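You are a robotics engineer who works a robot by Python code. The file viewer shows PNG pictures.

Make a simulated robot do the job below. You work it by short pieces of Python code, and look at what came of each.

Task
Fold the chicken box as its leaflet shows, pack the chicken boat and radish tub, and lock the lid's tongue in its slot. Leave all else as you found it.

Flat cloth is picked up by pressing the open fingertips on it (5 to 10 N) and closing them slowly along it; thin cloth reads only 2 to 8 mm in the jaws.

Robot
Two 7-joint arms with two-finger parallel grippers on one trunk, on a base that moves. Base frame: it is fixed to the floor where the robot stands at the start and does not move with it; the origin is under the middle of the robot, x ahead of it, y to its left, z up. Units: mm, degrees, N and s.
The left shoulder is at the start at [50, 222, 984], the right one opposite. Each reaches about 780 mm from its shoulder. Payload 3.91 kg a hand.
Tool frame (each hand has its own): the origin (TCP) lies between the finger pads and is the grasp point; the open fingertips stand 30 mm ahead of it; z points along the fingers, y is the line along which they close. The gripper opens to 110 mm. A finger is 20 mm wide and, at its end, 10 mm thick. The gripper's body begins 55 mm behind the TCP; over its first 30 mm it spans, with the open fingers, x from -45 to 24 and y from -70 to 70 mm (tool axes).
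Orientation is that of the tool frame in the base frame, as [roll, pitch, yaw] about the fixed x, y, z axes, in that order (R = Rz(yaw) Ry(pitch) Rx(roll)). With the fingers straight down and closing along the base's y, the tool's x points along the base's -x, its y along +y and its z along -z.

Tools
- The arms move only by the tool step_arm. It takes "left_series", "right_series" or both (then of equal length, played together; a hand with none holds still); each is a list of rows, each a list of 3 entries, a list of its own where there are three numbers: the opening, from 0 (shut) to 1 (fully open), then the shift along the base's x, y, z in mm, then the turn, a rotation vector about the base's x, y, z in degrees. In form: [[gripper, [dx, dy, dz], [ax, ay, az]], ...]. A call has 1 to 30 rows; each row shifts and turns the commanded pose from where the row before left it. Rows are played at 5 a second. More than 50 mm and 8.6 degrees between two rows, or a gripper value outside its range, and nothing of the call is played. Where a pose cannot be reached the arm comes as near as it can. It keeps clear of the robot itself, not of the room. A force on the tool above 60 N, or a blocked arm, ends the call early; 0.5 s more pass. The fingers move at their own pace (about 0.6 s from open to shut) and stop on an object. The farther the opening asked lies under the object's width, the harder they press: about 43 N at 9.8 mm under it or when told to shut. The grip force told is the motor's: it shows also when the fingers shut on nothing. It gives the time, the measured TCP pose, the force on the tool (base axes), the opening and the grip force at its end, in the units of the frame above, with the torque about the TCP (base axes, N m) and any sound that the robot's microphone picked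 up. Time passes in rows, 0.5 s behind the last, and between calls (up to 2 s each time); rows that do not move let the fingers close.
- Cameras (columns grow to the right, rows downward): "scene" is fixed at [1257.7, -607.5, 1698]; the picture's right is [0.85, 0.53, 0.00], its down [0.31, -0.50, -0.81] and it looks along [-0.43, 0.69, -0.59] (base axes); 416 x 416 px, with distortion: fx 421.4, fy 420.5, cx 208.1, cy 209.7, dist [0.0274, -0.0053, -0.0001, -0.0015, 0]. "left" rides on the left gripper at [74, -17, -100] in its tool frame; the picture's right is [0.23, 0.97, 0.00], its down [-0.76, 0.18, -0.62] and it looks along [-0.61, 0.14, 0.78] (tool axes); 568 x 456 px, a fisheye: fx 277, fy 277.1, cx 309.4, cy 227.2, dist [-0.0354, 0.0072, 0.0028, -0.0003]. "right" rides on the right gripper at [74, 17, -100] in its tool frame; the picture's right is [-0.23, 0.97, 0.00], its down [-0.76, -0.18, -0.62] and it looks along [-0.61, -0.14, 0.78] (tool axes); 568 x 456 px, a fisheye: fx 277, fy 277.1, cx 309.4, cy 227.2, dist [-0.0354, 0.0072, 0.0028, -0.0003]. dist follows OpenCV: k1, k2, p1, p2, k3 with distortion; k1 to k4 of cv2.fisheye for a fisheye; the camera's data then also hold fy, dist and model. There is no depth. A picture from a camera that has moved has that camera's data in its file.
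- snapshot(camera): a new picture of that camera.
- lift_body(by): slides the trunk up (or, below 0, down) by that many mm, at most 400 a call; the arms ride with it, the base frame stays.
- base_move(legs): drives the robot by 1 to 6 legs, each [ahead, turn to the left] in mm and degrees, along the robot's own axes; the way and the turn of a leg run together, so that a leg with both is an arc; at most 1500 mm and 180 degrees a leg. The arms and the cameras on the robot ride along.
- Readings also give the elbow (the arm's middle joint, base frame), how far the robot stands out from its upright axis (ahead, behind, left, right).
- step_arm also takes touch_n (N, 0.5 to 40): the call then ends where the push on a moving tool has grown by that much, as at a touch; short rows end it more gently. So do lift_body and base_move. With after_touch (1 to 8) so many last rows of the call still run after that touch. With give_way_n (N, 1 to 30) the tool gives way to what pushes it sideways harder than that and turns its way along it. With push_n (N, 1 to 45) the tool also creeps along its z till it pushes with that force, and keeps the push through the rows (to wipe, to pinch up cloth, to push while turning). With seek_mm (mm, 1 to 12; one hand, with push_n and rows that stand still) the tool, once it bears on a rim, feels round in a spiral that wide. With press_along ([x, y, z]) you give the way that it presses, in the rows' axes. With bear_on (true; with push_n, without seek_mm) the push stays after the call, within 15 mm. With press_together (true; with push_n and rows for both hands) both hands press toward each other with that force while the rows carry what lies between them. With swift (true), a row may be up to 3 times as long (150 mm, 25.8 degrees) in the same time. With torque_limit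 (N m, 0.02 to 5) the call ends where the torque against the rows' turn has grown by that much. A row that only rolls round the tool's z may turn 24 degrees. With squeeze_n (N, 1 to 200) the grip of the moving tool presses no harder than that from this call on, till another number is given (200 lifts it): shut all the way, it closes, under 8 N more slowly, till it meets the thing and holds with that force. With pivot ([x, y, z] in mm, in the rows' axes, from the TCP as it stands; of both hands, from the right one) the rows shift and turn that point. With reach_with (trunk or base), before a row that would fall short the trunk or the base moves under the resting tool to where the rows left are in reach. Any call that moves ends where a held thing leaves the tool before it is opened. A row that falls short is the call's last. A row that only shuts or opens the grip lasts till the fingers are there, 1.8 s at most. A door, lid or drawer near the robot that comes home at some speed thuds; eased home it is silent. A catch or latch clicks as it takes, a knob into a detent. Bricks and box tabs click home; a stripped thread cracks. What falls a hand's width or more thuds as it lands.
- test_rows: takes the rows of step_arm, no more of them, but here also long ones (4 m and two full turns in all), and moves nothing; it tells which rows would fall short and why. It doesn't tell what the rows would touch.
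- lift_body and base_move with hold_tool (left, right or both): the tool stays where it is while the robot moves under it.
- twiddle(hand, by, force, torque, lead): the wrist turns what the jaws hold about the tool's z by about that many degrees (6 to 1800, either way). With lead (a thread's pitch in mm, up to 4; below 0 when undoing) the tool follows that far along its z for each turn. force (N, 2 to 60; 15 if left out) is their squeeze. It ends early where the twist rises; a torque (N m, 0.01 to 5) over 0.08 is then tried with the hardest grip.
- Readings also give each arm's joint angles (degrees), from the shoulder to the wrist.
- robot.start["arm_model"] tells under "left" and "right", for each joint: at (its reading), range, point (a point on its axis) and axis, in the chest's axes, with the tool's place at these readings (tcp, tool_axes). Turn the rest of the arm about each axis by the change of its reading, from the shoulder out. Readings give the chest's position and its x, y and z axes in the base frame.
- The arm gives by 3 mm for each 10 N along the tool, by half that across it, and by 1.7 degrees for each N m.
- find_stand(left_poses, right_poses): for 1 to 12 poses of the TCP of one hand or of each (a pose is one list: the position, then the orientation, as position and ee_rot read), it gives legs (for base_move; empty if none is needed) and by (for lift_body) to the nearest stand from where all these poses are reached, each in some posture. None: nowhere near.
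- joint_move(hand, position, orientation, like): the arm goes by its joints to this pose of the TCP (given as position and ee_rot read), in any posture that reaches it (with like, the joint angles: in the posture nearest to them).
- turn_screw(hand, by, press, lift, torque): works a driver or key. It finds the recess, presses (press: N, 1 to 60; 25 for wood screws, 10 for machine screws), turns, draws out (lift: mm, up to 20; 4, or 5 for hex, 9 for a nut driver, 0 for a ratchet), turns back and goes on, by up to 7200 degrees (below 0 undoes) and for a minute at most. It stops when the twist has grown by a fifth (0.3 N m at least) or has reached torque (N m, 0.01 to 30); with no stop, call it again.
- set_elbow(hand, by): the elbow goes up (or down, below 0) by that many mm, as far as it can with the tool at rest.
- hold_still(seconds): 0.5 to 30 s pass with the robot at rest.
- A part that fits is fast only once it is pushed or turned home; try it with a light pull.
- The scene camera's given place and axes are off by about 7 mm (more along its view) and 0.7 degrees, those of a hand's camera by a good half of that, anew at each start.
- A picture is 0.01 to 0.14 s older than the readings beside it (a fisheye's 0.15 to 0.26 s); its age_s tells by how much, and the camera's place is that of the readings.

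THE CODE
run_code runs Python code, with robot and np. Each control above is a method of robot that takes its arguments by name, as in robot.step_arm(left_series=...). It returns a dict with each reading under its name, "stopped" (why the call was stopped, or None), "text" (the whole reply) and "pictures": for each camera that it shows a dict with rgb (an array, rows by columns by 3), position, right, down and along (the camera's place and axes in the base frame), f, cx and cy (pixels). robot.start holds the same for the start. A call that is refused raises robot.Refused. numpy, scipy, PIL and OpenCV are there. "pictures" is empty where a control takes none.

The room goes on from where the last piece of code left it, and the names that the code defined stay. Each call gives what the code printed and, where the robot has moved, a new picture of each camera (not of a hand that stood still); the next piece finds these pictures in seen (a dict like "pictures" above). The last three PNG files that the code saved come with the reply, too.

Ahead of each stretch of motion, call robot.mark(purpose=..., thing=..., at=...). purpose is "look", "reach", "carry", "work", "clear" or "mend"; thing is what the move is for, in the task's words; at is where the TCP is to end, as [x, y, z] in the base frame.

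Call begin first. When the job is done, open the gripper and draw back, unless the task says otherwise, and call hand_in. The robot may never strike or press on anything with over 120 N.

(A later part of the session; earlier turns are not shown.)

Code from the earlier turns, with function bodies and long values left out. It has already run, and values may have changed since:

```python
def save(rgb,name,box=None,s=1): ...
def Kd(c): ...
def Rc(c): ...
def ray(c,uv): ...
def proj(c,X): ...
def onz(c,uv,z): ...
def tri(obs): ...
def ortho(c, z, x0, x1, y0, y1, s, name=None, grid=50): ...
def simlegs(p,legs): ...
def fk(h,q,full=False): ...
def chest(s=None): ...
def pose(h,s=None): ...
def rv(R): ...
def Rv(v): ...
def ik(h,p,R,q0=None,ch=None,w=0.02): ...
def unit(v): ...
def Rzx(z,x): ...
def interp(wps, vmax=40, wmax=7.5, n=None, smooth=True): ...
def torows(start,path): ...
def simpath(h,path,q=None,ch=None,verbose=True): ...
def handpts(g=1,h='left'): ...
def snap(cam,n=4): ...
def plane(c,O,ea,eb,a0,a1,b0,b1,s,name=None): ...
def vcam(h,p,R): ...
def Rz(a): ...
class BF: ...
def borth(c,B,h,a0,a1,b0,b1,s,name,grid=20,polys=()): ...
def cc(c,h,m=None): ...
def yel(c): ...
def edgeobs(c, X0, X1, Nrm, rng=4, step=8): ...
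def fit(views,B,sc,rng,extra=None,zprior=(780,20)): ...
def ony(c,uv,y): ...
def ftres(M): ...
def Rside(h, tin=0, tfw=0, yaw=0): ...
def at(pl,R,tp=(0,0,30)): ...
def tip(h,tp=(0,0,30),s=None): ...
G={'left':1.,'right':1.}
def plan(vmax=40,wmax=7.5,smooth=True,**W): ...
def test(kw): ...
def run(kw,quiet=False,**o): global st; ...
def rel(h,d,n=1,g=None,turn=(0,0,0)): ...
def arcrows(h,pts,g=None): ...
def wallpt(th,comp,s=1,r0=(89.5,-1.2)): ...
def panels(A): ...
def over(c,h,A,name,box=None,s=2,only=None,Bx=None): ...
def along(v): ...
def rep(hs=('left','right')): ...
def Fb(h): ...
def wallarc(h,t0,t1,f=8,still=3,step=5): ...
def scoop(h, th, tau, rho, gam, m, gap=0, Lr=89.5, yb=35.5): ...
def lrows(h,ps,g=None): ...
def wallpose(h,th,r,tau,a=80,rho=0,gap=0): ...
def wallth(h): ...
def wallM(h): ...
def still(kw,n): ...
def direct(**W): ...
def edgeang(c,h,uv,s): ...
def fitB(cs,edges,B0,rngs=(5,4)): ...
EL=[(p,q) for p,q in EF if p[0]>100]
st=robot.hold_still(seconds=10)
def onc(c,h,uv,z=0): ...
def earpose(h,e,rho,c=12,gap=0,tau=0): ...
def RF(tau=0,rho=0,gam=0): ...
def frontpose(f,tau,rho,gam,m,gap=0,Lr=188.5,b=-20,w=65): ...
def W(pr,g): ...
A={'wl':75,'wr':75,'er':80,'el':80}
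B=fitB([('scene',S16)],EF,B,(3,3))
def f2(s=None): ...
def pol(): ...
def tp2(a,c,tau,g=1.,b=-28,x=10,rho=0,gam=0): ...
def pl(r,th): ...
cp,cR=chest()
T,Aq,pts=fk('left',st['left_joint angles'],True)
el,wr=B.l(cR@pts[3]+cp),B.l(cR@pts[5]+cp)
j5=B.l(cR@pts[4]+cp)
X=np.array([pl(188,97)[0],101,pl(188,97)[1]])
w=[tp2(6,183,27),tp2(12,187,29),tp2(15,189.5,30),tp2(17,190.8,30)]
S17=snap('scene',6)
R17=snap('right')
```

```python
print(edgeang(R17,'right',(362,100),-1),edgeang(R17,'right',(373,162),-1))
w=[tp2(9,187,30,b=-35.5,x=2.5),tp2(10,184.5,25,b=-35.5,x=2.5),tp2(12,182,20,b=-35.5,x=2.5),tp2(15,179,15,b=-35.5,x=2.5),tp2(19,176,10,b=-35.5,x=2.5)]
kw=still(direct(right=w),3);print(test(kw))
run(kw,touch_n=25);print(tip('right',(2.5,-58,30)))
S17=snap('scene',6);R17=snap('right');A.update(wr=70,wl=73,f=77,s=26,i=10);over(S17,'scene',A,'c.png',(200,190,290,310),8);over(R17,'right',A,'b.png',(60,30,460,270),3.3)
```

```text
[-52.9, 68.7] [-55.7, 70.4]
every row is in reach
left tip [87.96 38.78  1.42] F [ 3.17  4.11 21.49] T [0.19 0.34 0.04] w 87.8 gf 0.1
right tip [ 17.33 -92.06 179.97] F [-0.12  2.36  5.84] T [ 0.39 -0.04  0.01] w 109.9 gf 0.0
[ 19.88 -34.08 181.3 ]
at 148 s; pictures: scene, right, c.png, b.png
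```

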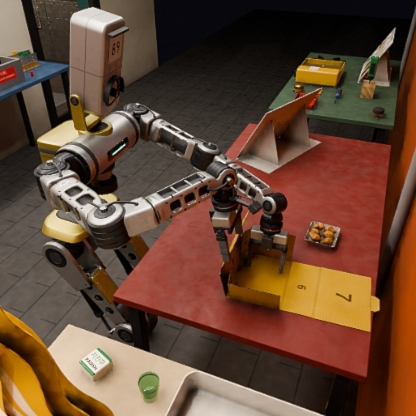

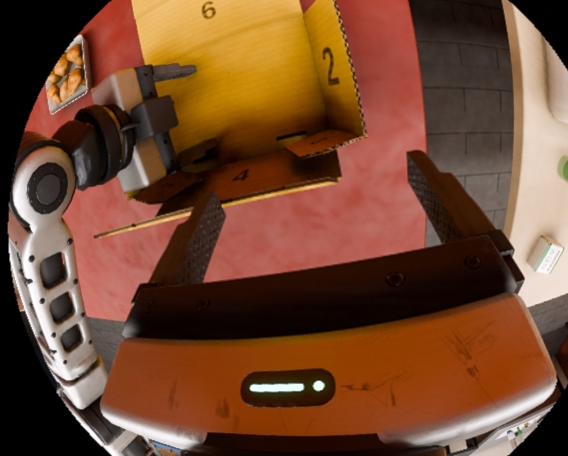

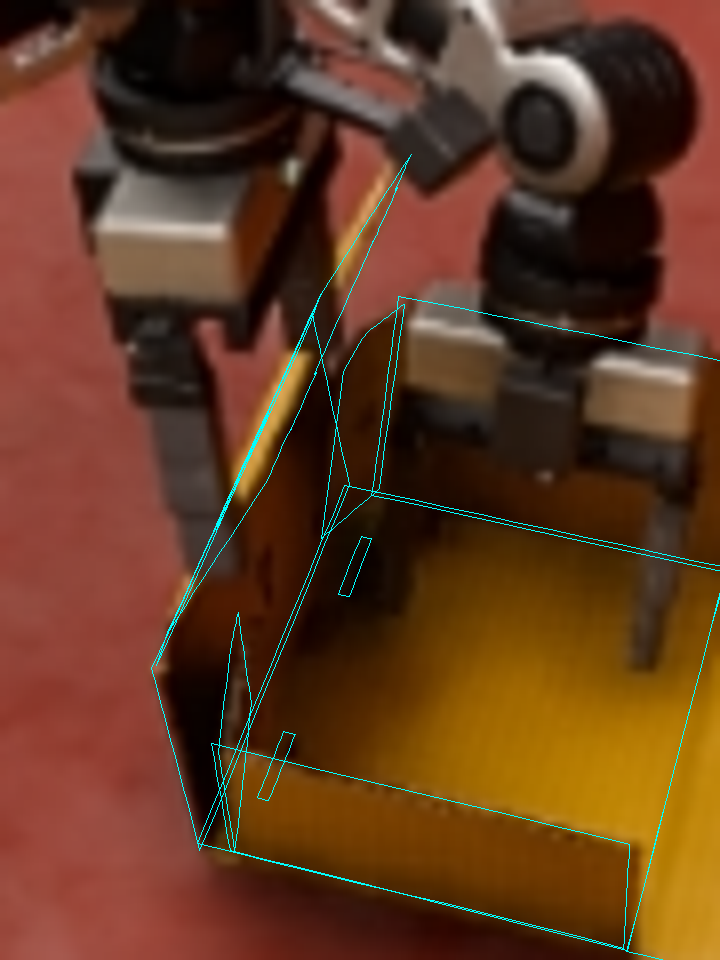

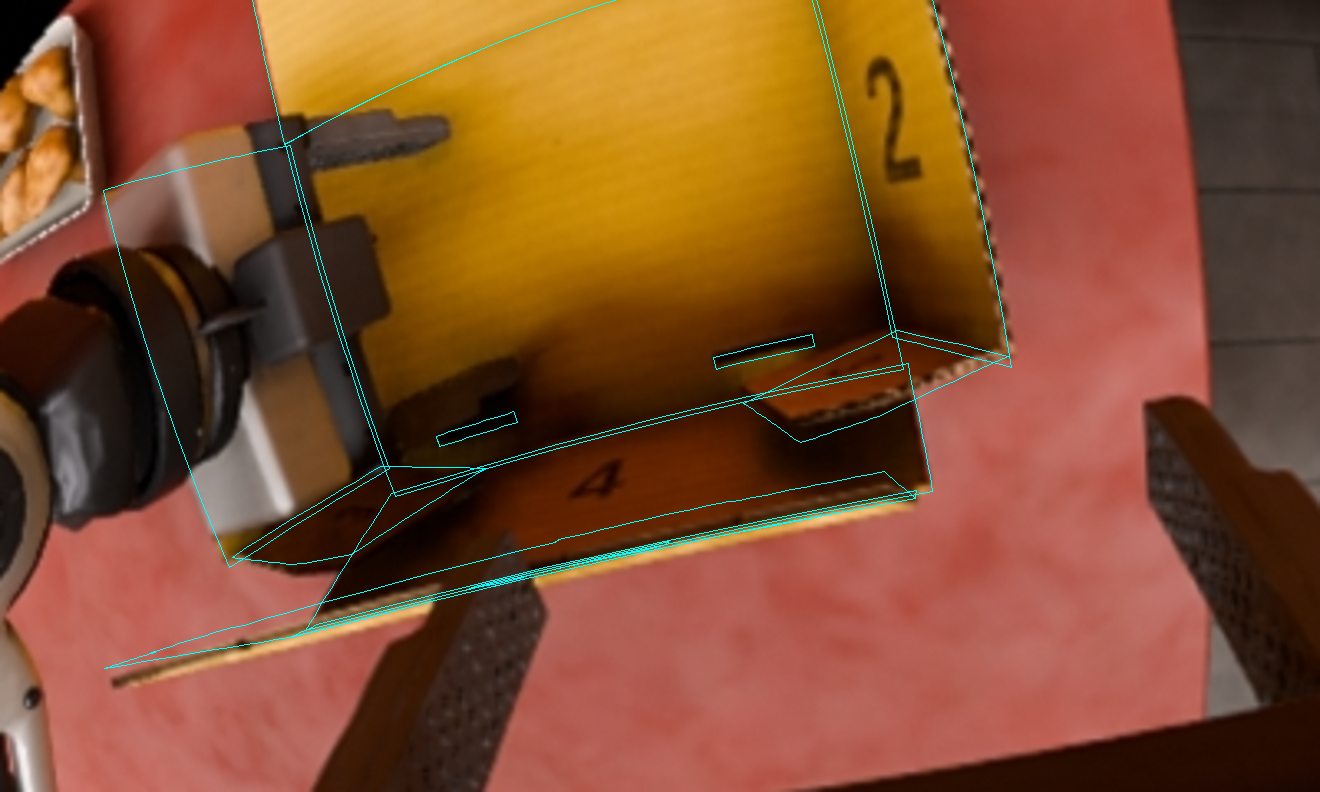

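```python
over(R17,'right',None,'a.png',(160,160,280,250),8)
RL=Rside('left');R1=Rside('left',15);RC=Rside('left',0,0,22);R2_=Rside('left',6,0,8)
def corner(da=0,db=0,c=35): return at([59+da,107.5+db,c],RC,(-10,33,30)),RC,.6
kw,paths=plan(vmax=30,left=[(at([90,42,70],R1),R1,.8),(at([90,62,128],R1),R1,.7),(at([82,135,132],R2_),R2_,.6),corner(5,62,105),corner(-18,50,55)])
n=len(kw['left_series']);kw['right_series']=rel('right',[1,1.2,0],2)['right_series']+rel('right',[0,0,0],n-2)['right_series']
t=test(kw);print(t)
if 'short' not in t:
    robot.mark(purpose='reach',thing='chicken box: front left corner',at=corner()[0].tolist())
    run(kw)
S18=snap('scene',6);R18=snap('right');L18=snap('left');fitB([('scene',S18)],EL,B)
over(R18,'right',None,'b.png',(160,160,280,250),8);over(L18,'left',A,'c.png',(0,30,560,300),2.4)
```

```text
every row is in reach
left tip [  4.67 154.24  41.22] F [ 0.82  0.   -0.2 ] T [-0.03 -0.02  0.  ] w 65.7 gf 0.2
right tip [ 19.83 -93.   177.17] F [-0.51  1.26  4.2 ] T [0.23 0.04 0.03] w 109.9 gf 0.4
fit 69 0.11 [ 3.   -3.27  0.  ] 0.79
at 151 s; pictures: scene, left, a.png, b.png, c.png
```

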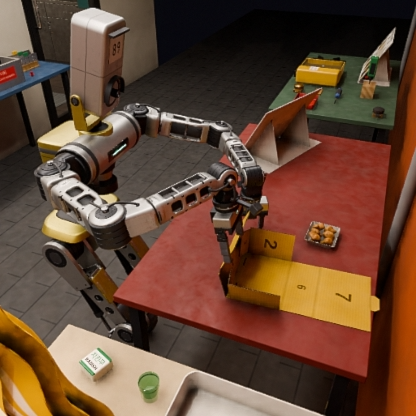

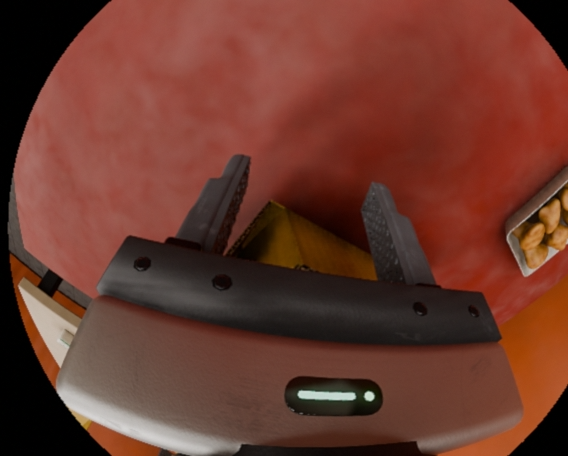

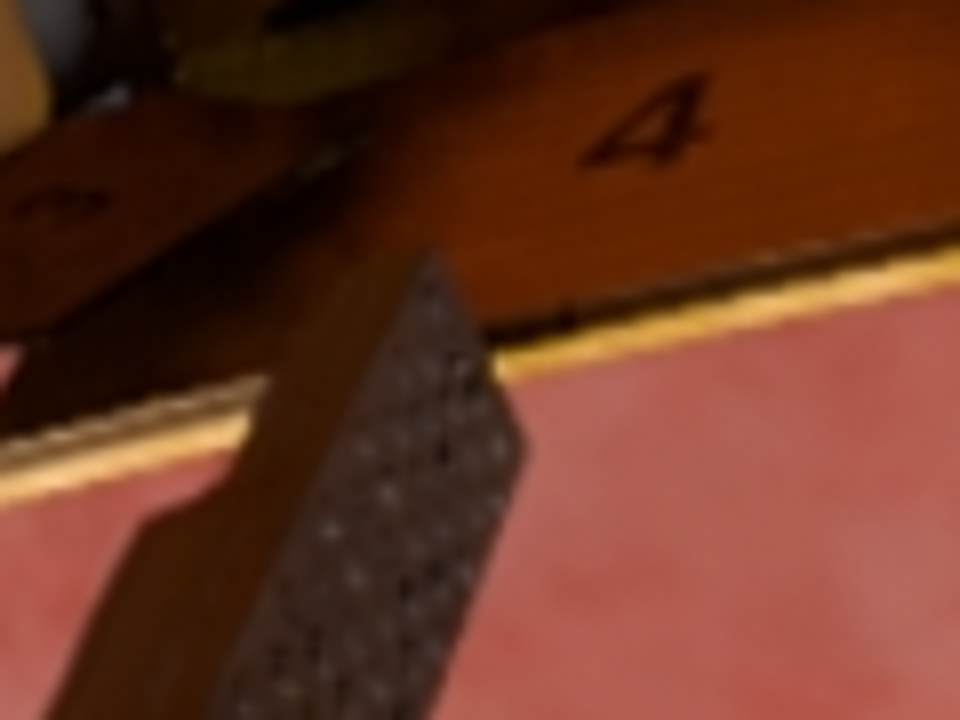

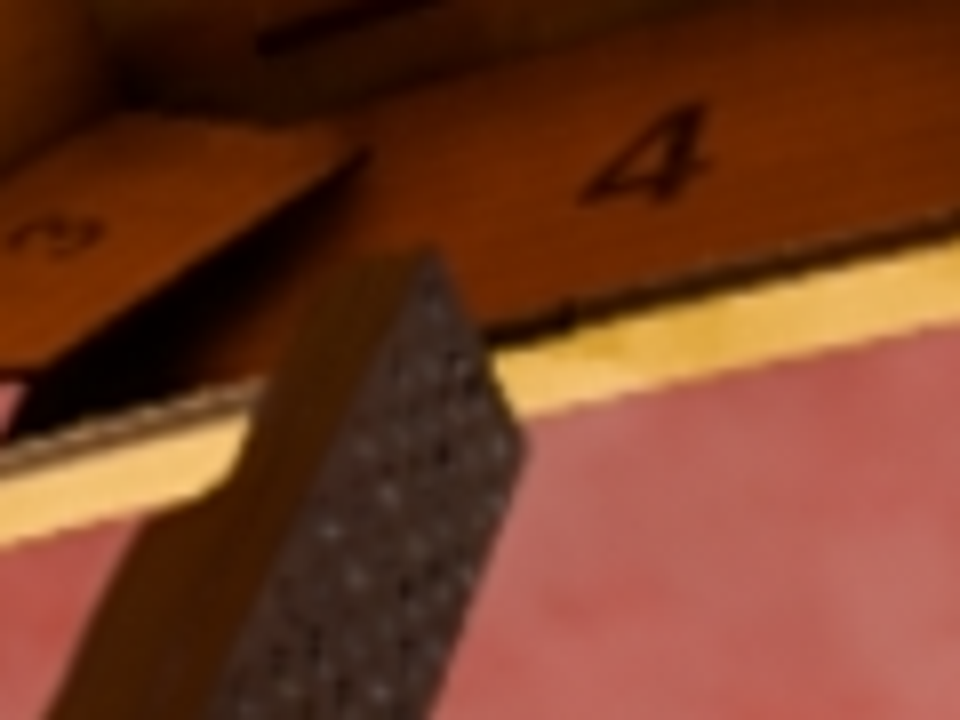

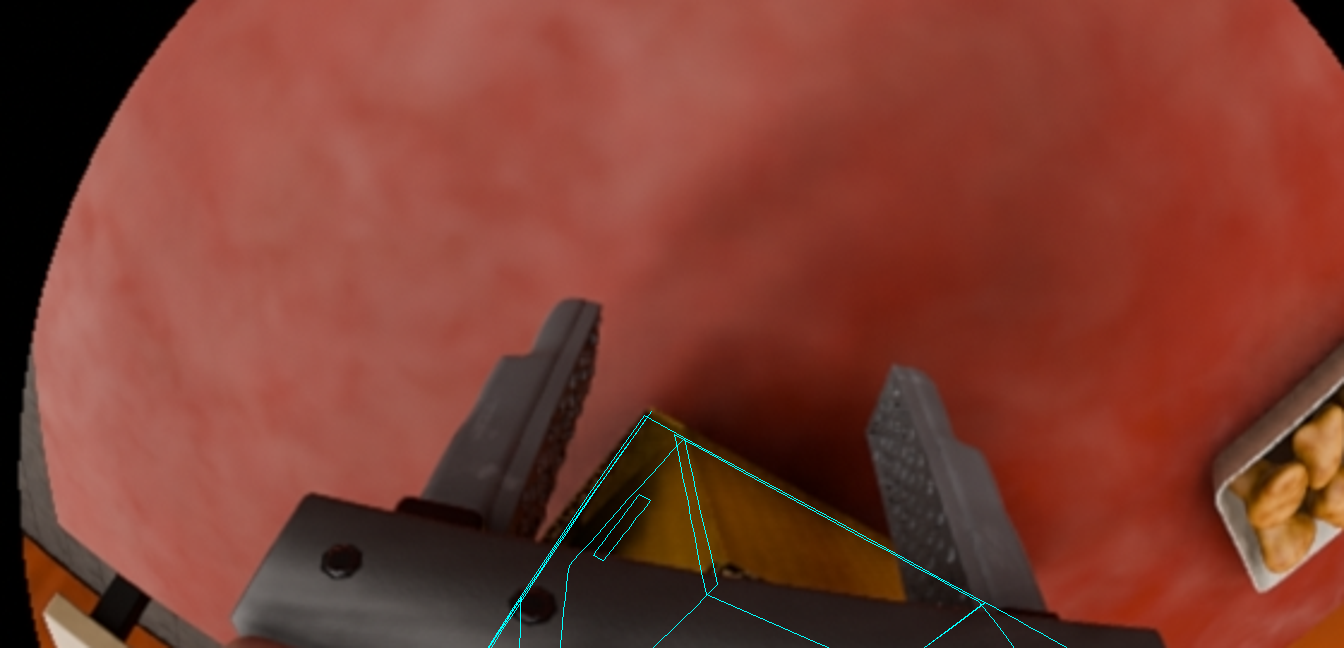

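```python
B=fitB([('scene',S18)],EL,B);RC=Rside('left',0,0,22)
def chain(f,s,i,r=85,off=1.5):
    d=lambda t:np.array([-np.cos(np.radians(t)),np.sin(np.radians(t))])
    return np.array([0,-1.5])+86.5*d(f)+17*d(f+s)+r*d(f+s+i)+off*d(f+s+i-90)
b2=tip('right',(-.5,-58,30))[1]-.5;print(tip('right',(-.5,-58,30)),chain(75,28,10))
w=[tp2(*chain(f,s,i),tau,b=b2,x=-.5) for f,s,i,tau in[(79,33,10,8),(83,39,11,6),(86,45,13,4),(88,50,18,2),(89,52,28,0),(90,52,38,0)]]
w+=[tp2(*chain(90,52,50,75.5),0,b=b2,x=-10),tp2(*chain(90,52,58,75.5),0,b=b2,x=-10)]
run(still(direct(right=w[:5]),2));print(tip('right',(-.5,-58,30)),tip('right',(0,55,30)))
S19=snap('scene',6);R19=snap('right');fitB([('scene',S19)],EL,B);A.update(f=89,s=52,i=28)
over(R19,'right',A,'b.png',(60,30,500,290),3);over(S19,'scene',A,'c.png',(200,210,310,320),8)
```

```text
fit 69 0.11 [ 3.   -3.27  0.  ] 0.79
[ 16.16 -31.96 177.58] [ 13.27 177.45]
left tip [  3.66 157.21  42.02] F [ 0.04  0.09 -0.11] T [0.01 0.01 0.01] w 65.7 gf 0.0
right tip [ 96.01 -89.74 109.02] F [-0.05 -0.64  2.38] T [ 0.14  0.01 -0.06] w 109.8 gf 0.0
[ 95.43 -31.74 108.52] [  96.08 -144.73  109.5 ]
fit 68 0.11 [0.16 0.2  0.  ] -0.01
at 152 s; pictures: scene, right, b.png, c.png
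```

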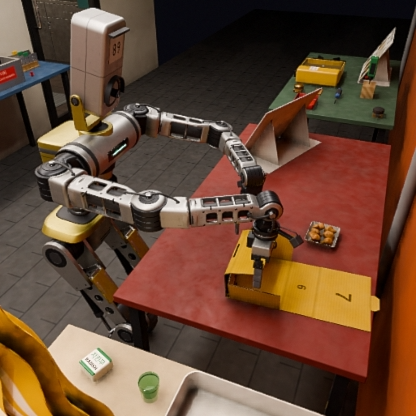

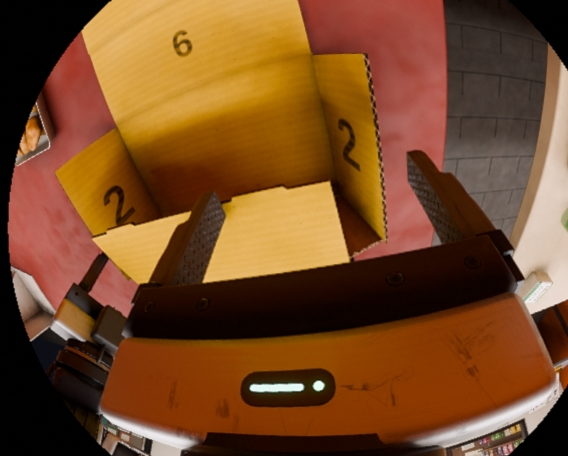

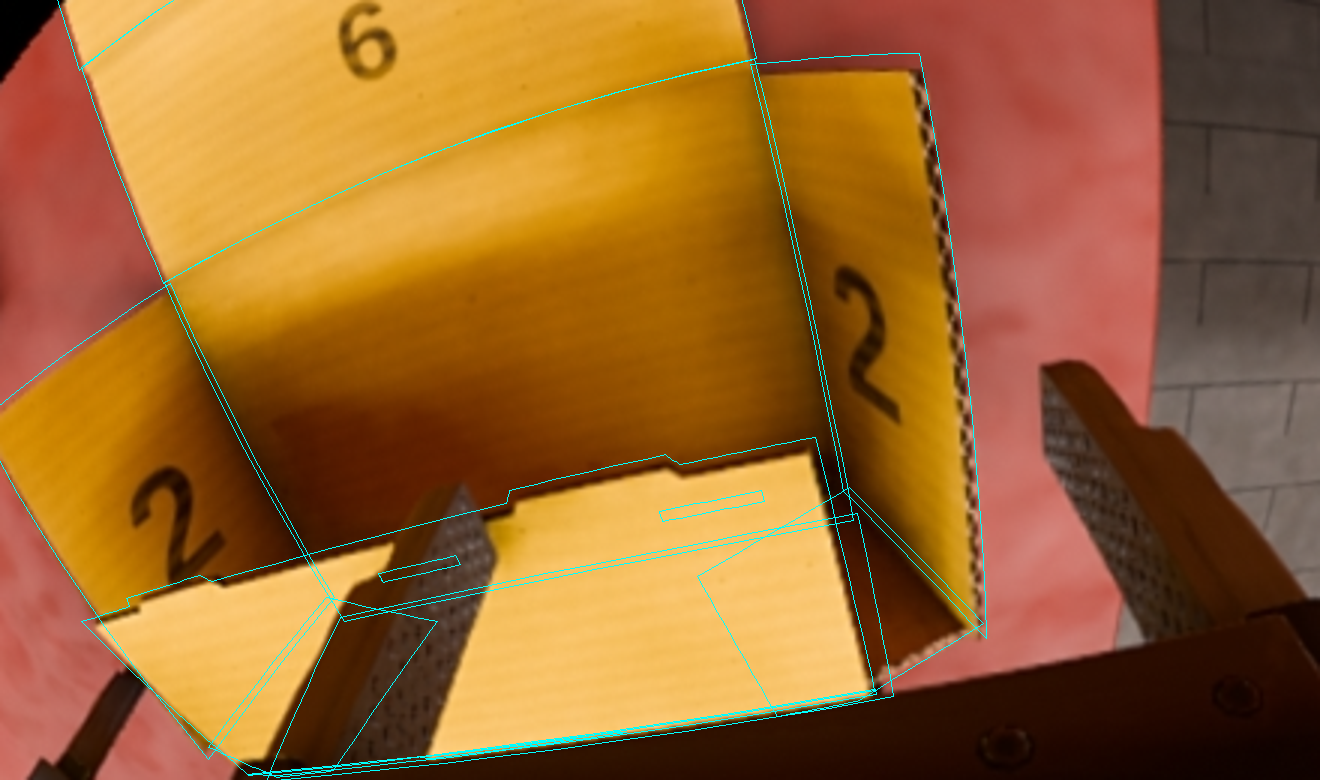

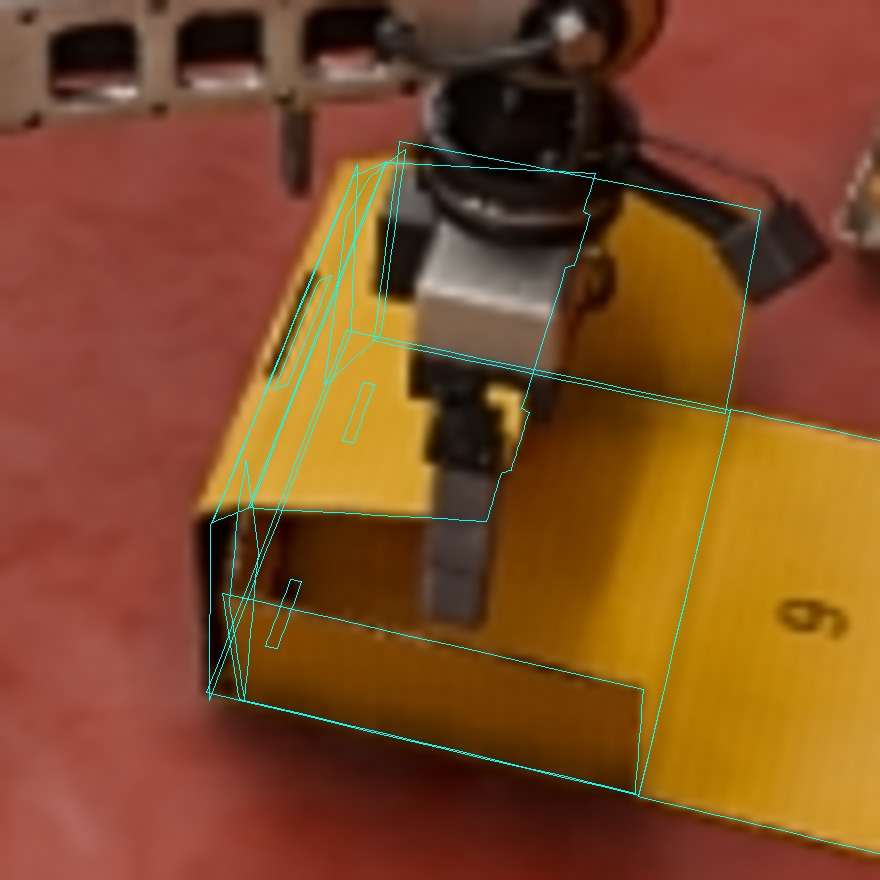

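```python
w=[tp2(*(chain(90,52,38)+[1.5,0]),0,b=b2,x=-.5),tp2(*(chain(90,52,50,75.5)+[2.5,0]),0,b=b2,x=-10),tp2(*(chain(90,52,60,75.5)+[3,0]),0,b=b2,x=-10)]
run(direct(right=w),quiet=True)
t2=tip('right',(-10,-58,30));print(t2)
gend=(b2-3+109.5)/110
wr=[tp2(t2[0],t2[2],0,g,b=b2,x=-10) for g in np.linspace(1,gend,9)[1:]]
wl=[corner(da,db,c) for da,db,c in[(-15,42,40),(-12,33,39),(-10,25,38),(-8,18,37),(-6,12,36),(-5,8,35),(-3.5,5,35),(-2,4,35)]]
kw=still(direct(right=wr,left=wl),3);t=test(kw);print(gend,t)
if 'short' not in t:
    robot.mark(purpose='work',thing='chicken box: hold the side walls upright',at=wl[-1][0].tolist())
    run(kw,touch_n=15)
def F2(x=-10): return tip('right',(x,-(st['right_grip_width']/2+3),30))
def F1(): return tip('right',(0,st['right_grip_width']/2,30))
print(F2(),F1(),tip('left',(-10,33,30)),tip('left',(-10,-33,30)))
S19=snap('scene',6);R19=snap('right');L19=snap('left');fitB([('scene',S19)],EL,B);A.update(f=89,s=80,i=27,wl=88,wr=88)
over(R19,'right',A,'b.png',(20,30,500,310),2.8);over(S19,'scene',A,'c.png',(200,210,310,320),8);over(L19,'left',A,'a.png',(150,100,450,300),3)
```

```text
[ 86.53 -32.19  70.67]
0.6730995449349377 every row is in reach
left tip [ 22.53 107.58  34.82] F [-0.96  1.44 -0.17] T [-0.06 -0.02 -0.03] w 65.9 gf 0.3
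right tip [ 95.42 -73.74  70.82] F [ 1.26 -1.62  1.  ] T [ 0.   -0.02 -0.06] w 74.3 gf 0.0
[ 85.44 -33.59  70.91] [  95.41 -110.89   70.76] [ 56.88 110.54  34.97] [-4.41 86.05 34.74]
fit 69 0.11 [ 0.53 -2.9   0.  ] -0.05
at 156 s; pictures: scene, right, left, b.png, c.png, a.png
```

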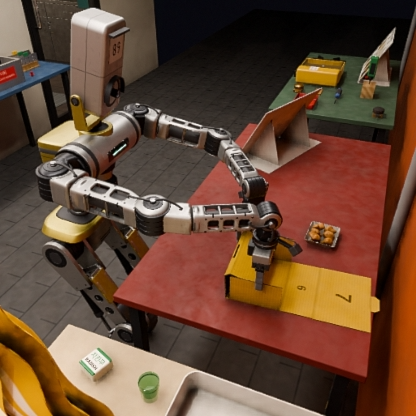

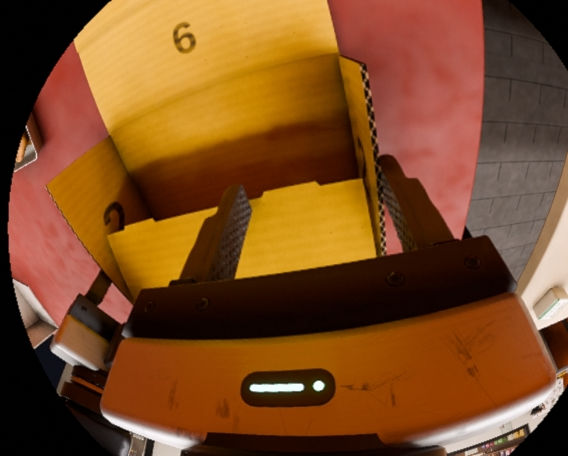

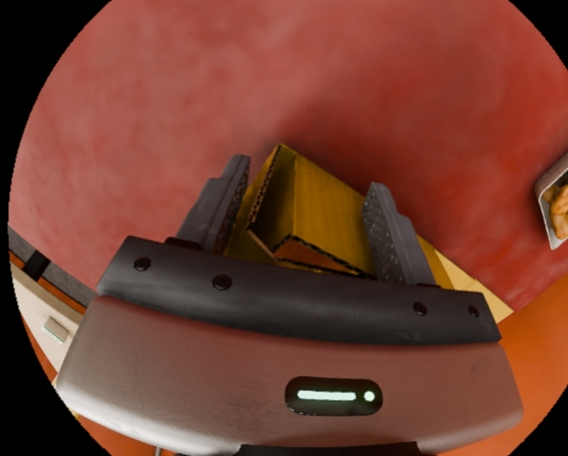

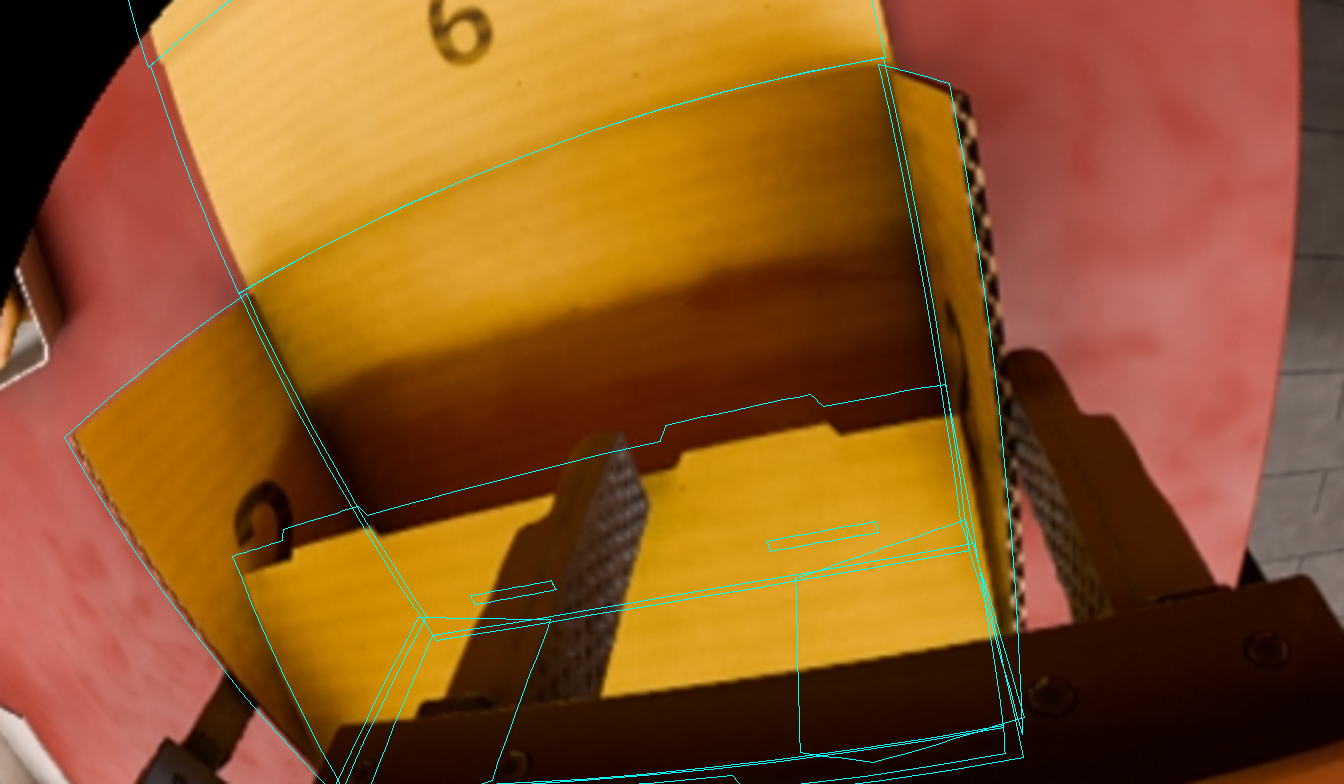

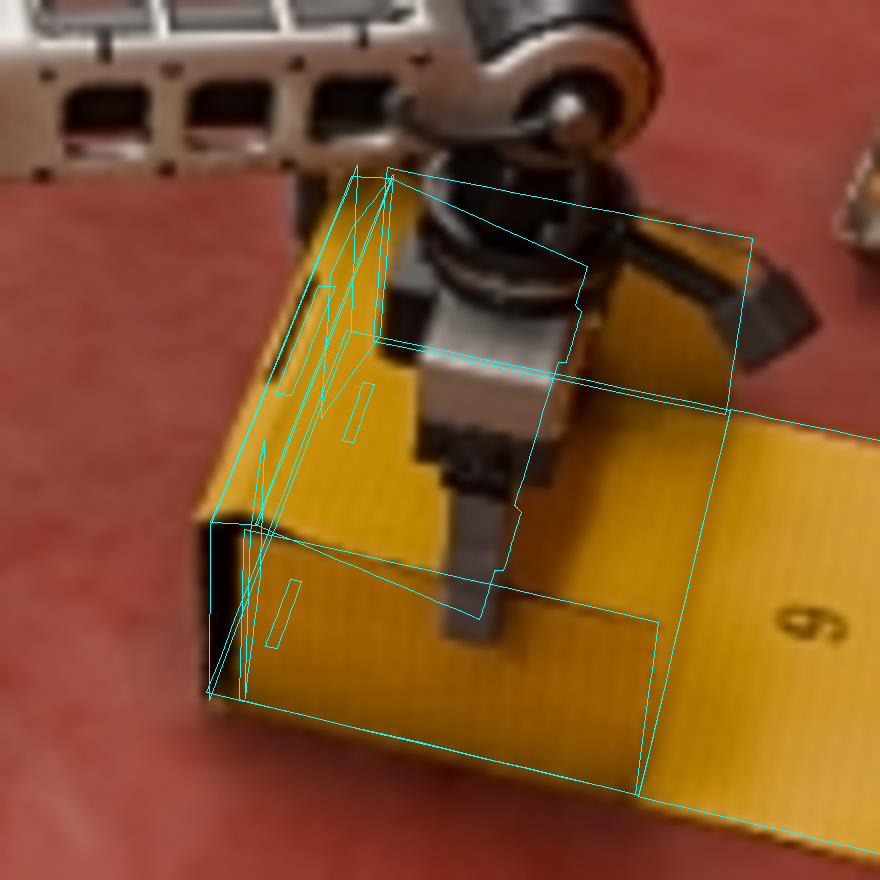

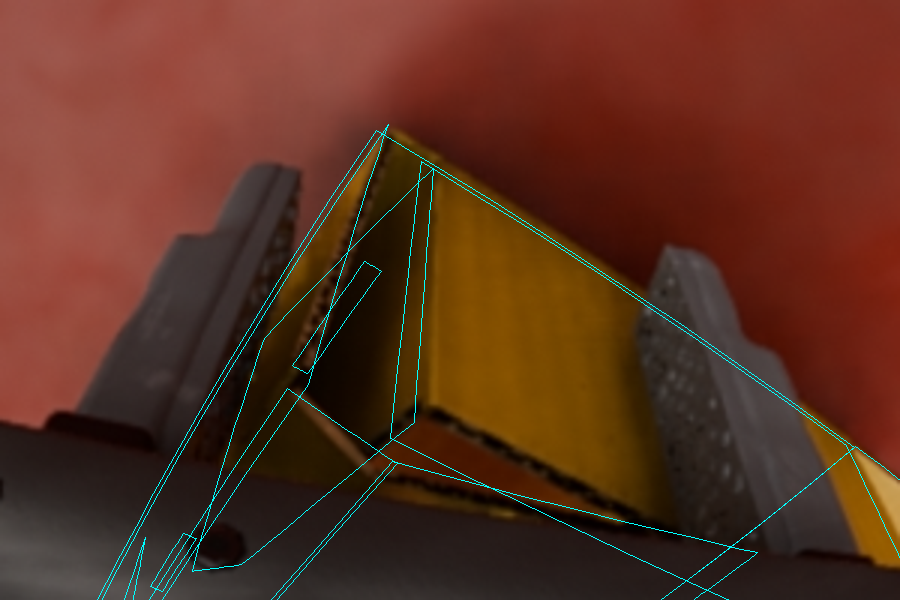

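```python
B=fitB([('scene',S19)],EL,B);RC=Rside('left',0,0,22)
b2=F2()[1];g=G['right'];print(F2(),F1())
w=[tp2(*chain(90,s,ph-90-s,74.5),0,g,b=b2,x=-10) for ph,s in[(203,76),(212,79),(221,82),(230,84),(239,85),(247,85)]]
kw=direct(right=w);kw['left_series']=rel('left',[1.5,-3.5,0],2)['left_series']+rel('left',[0,0,0],4)['left_series']
run(still(kw,3),touch_n=15)
print(F2(),F1(),tip('left',(-10,33,30)),tip('left',(-10,-33,30)))
S19=snap('scene',6);R19=snap('right');L19=snap('left');fitB([('scene',S19)],EL,B);A.update(f=90,s=85,i=72,wl=89,wr=89)
def bright(c,gm=.6): o=dict(c);o['rgb']=(255*(np.asarray(c['rgb'])/255.)**gm).astype(np.uint8);return o
over(bright(R19),'right',None,'b.png',(20,30,500,310),2.8);over(S19,'scene',A,'c.png',(200,210,310,320),8);over(bright(L19),'left',None,'a.png',(200,130,400,290),5)
```

```text
fit 69 0.11 [ 0.53 -2.9   0.  ] -0.05
[ 84.94 -30.62  70.91] [  94.98 -107.91   70.76]
left tip [ 23.7  106.13  35.22] F [-1.03  1.31  0.37] T [-0.02 -0.06 -0.04] w 65.9 gf 0.1
right tip [ 58.66 -69.23  19.52] F [ 1.58 -1.03  1.8 ] T [ 0.02 -0.01 -0.06] w 74.7 gf 0.5
[ 48.64 -28.88  19.35] [  58.68 -106.58   19.65] [ 58.04 109.24  35.43] [-3.14 84.48 35.09]
fit 77 0.11 [-9.21  7.74  0.  ] -5.46
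at 160 s; pictures: scene, right, left, b.png, c.png, a.png
```

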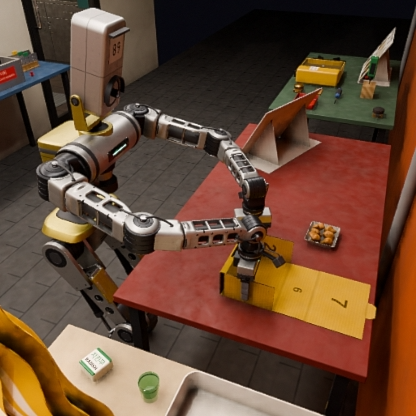

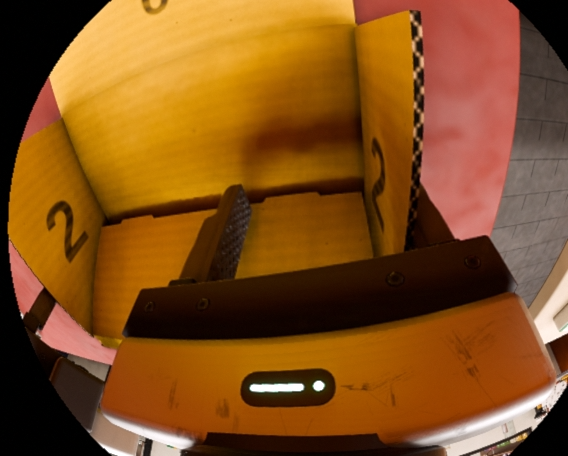

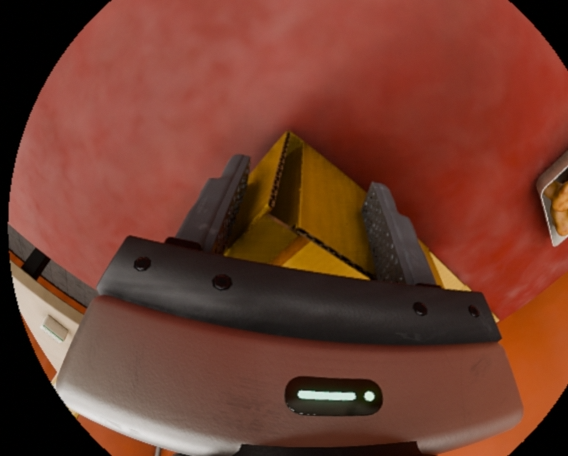

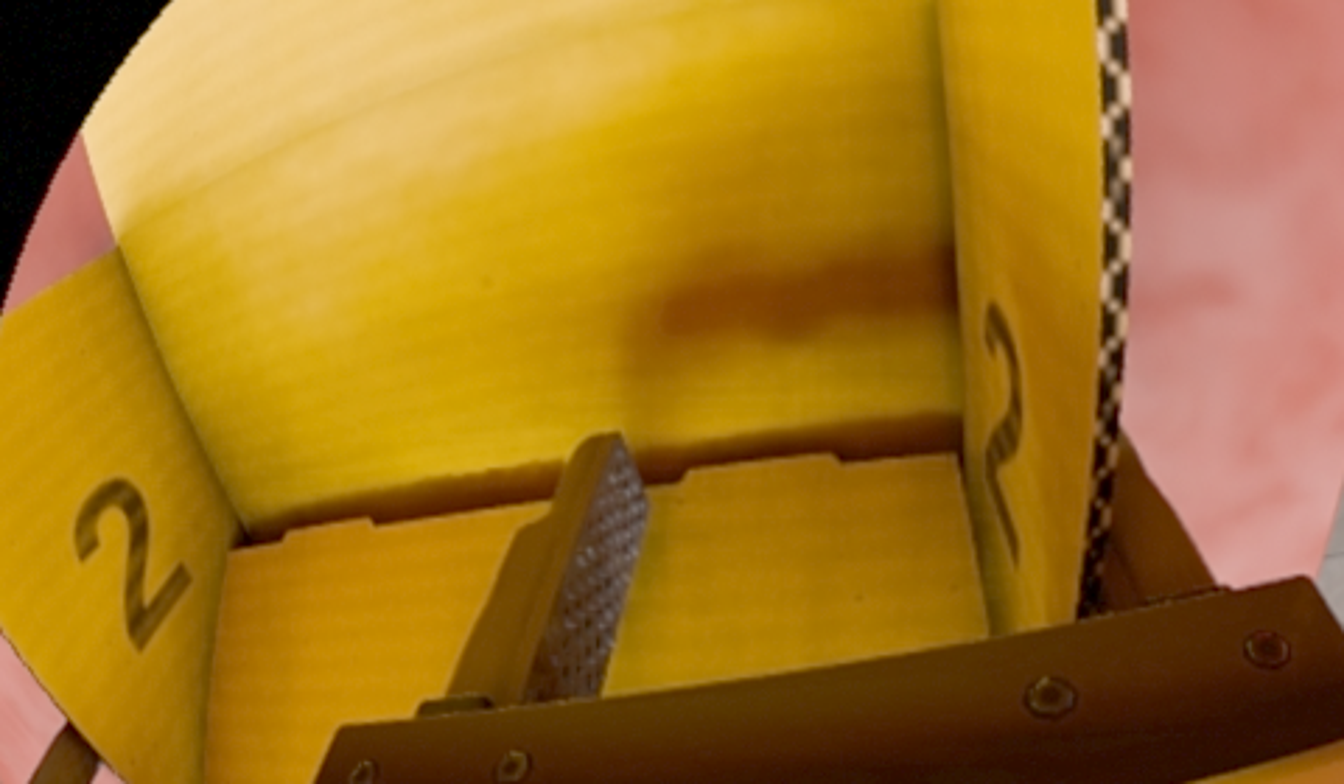

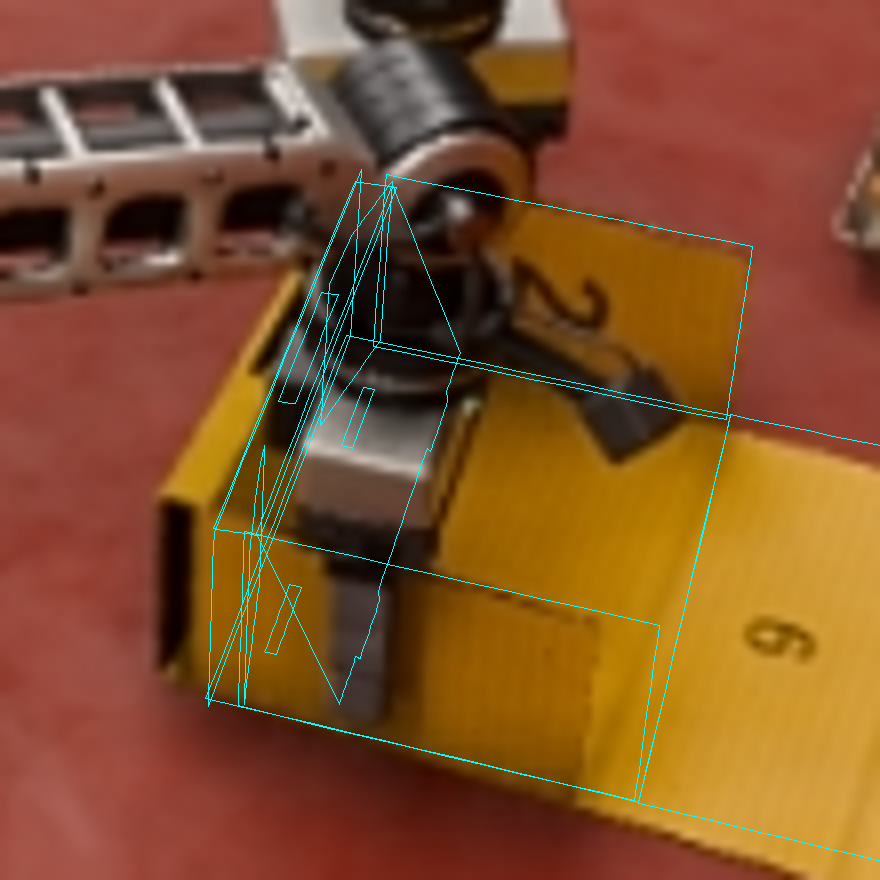

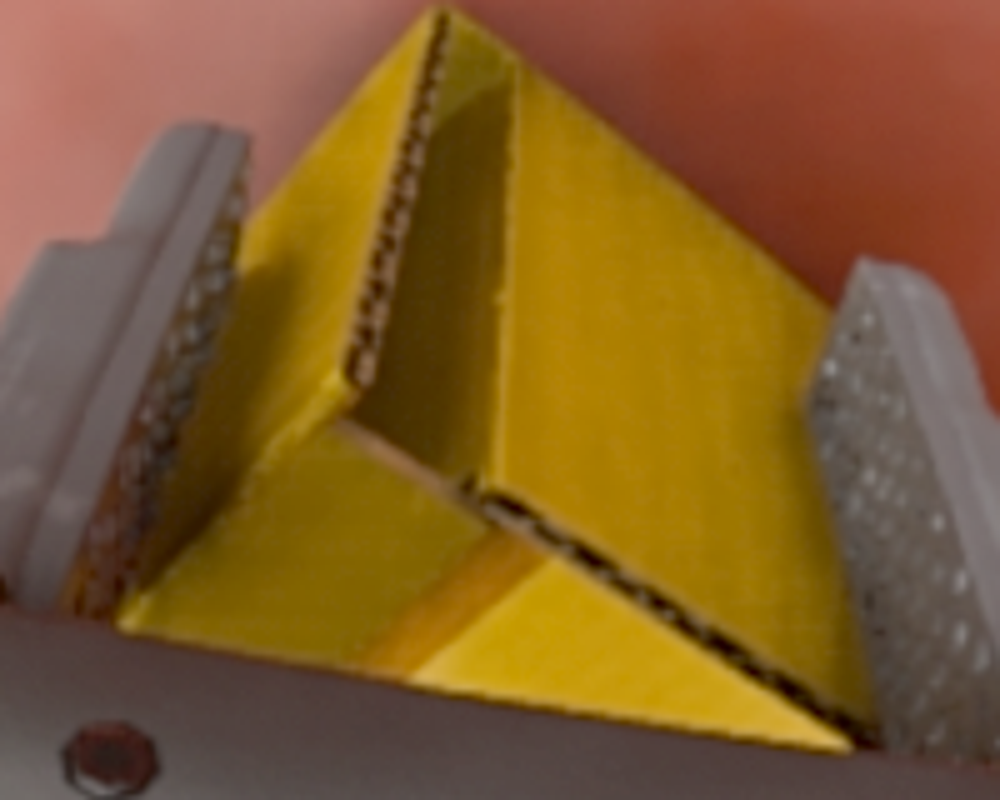

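```python
B=fitB([('scene',S19)],EL,B,(5,3,3))
def C1(): return tip('right',(10,st['right_grip_width']/2,30))
def C2(): return tip('right',(-10,-st['right_grip_width']/2-8,30))
c1=C1();print(c1,C2(),tip('left',(-10,33,30)),tip('left',(-10,-33,30)))
def swing(a2,c,w,db=0):
    yaw=np.degrees(np.arcsin((c1[0]-a2)/np.hypot(20,w+8))-np.arctan2(20,w+8));R=B.R@RF(0,0,yaw)
    return at([c1[0],c1[1]+db,c],R,(10,w/2,30)),R,w/110
w=[swing(*a) for a in[(57,18,78,.3),(52,16,82,.5),(47,14.5,86,.5),(42,13,90,.5),(37,12,94,.5),(32,11.5,98,.5),(27,11,102,.5)]]
kw=still(direct(right=w),3);t=test(kw);print(t)
if 'short' not in t:
    robot.mark(purpose='work',thing='chicken box: roll the inner wall over',at=w[-1][0].tolist())
    run(kw,touch_n=10)
def look4():
    global S19,R19,L19,Bn
    print(C1(),C2(),tip('left',(-10,33,30)),tip('left',(-10,-33,30)))
    S19=snap('scene',6);R19=snap('right');L19=snap('left');Bn=fitB([('scene',S19)],EL,B,(5,4,3))
    over(bright(R19),'right',None,'b.png',(20,30,500,310),2.8);over(S19,'scene',A,'c.png',(200,210,310,320),8,Bx=Bn);over(bright(L19),'left',None,'a.png',(200,120,400,290),5)
A.update(i=88);look4()
```

```text
fit 78 0.1 [-9.34  7.72  0.  ] -5.44
[  88.49 -106.38   19.69] [ 60.71 -25.97  19.33] [ 57.45 107.45  35.43] [-1.11 77.   35.09]
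every row is in reach
left tip [ 22.57 102.99  35.32] F [-4.69  1.88  0.65] T [ 0.    0.   -0.07] w 66.0 gf 1.3
right tip [ 60.37 -64.71   9.82] F [ 5.01 -3.04  1.84] T [ 0.07 -0.05 -0.68] w 102.8 gf 2.4
[  88.71 -108.74    9.91] [ 29.05 -13.26   9.72] [ 56.49 109.22  35.46] [-2.18 78.98 35.23]
fit 81 0.13 [-6.95  4.13  0.  ] -3.5
at 162 s; pictures: scene, right, b.png, c.png, a.png
```

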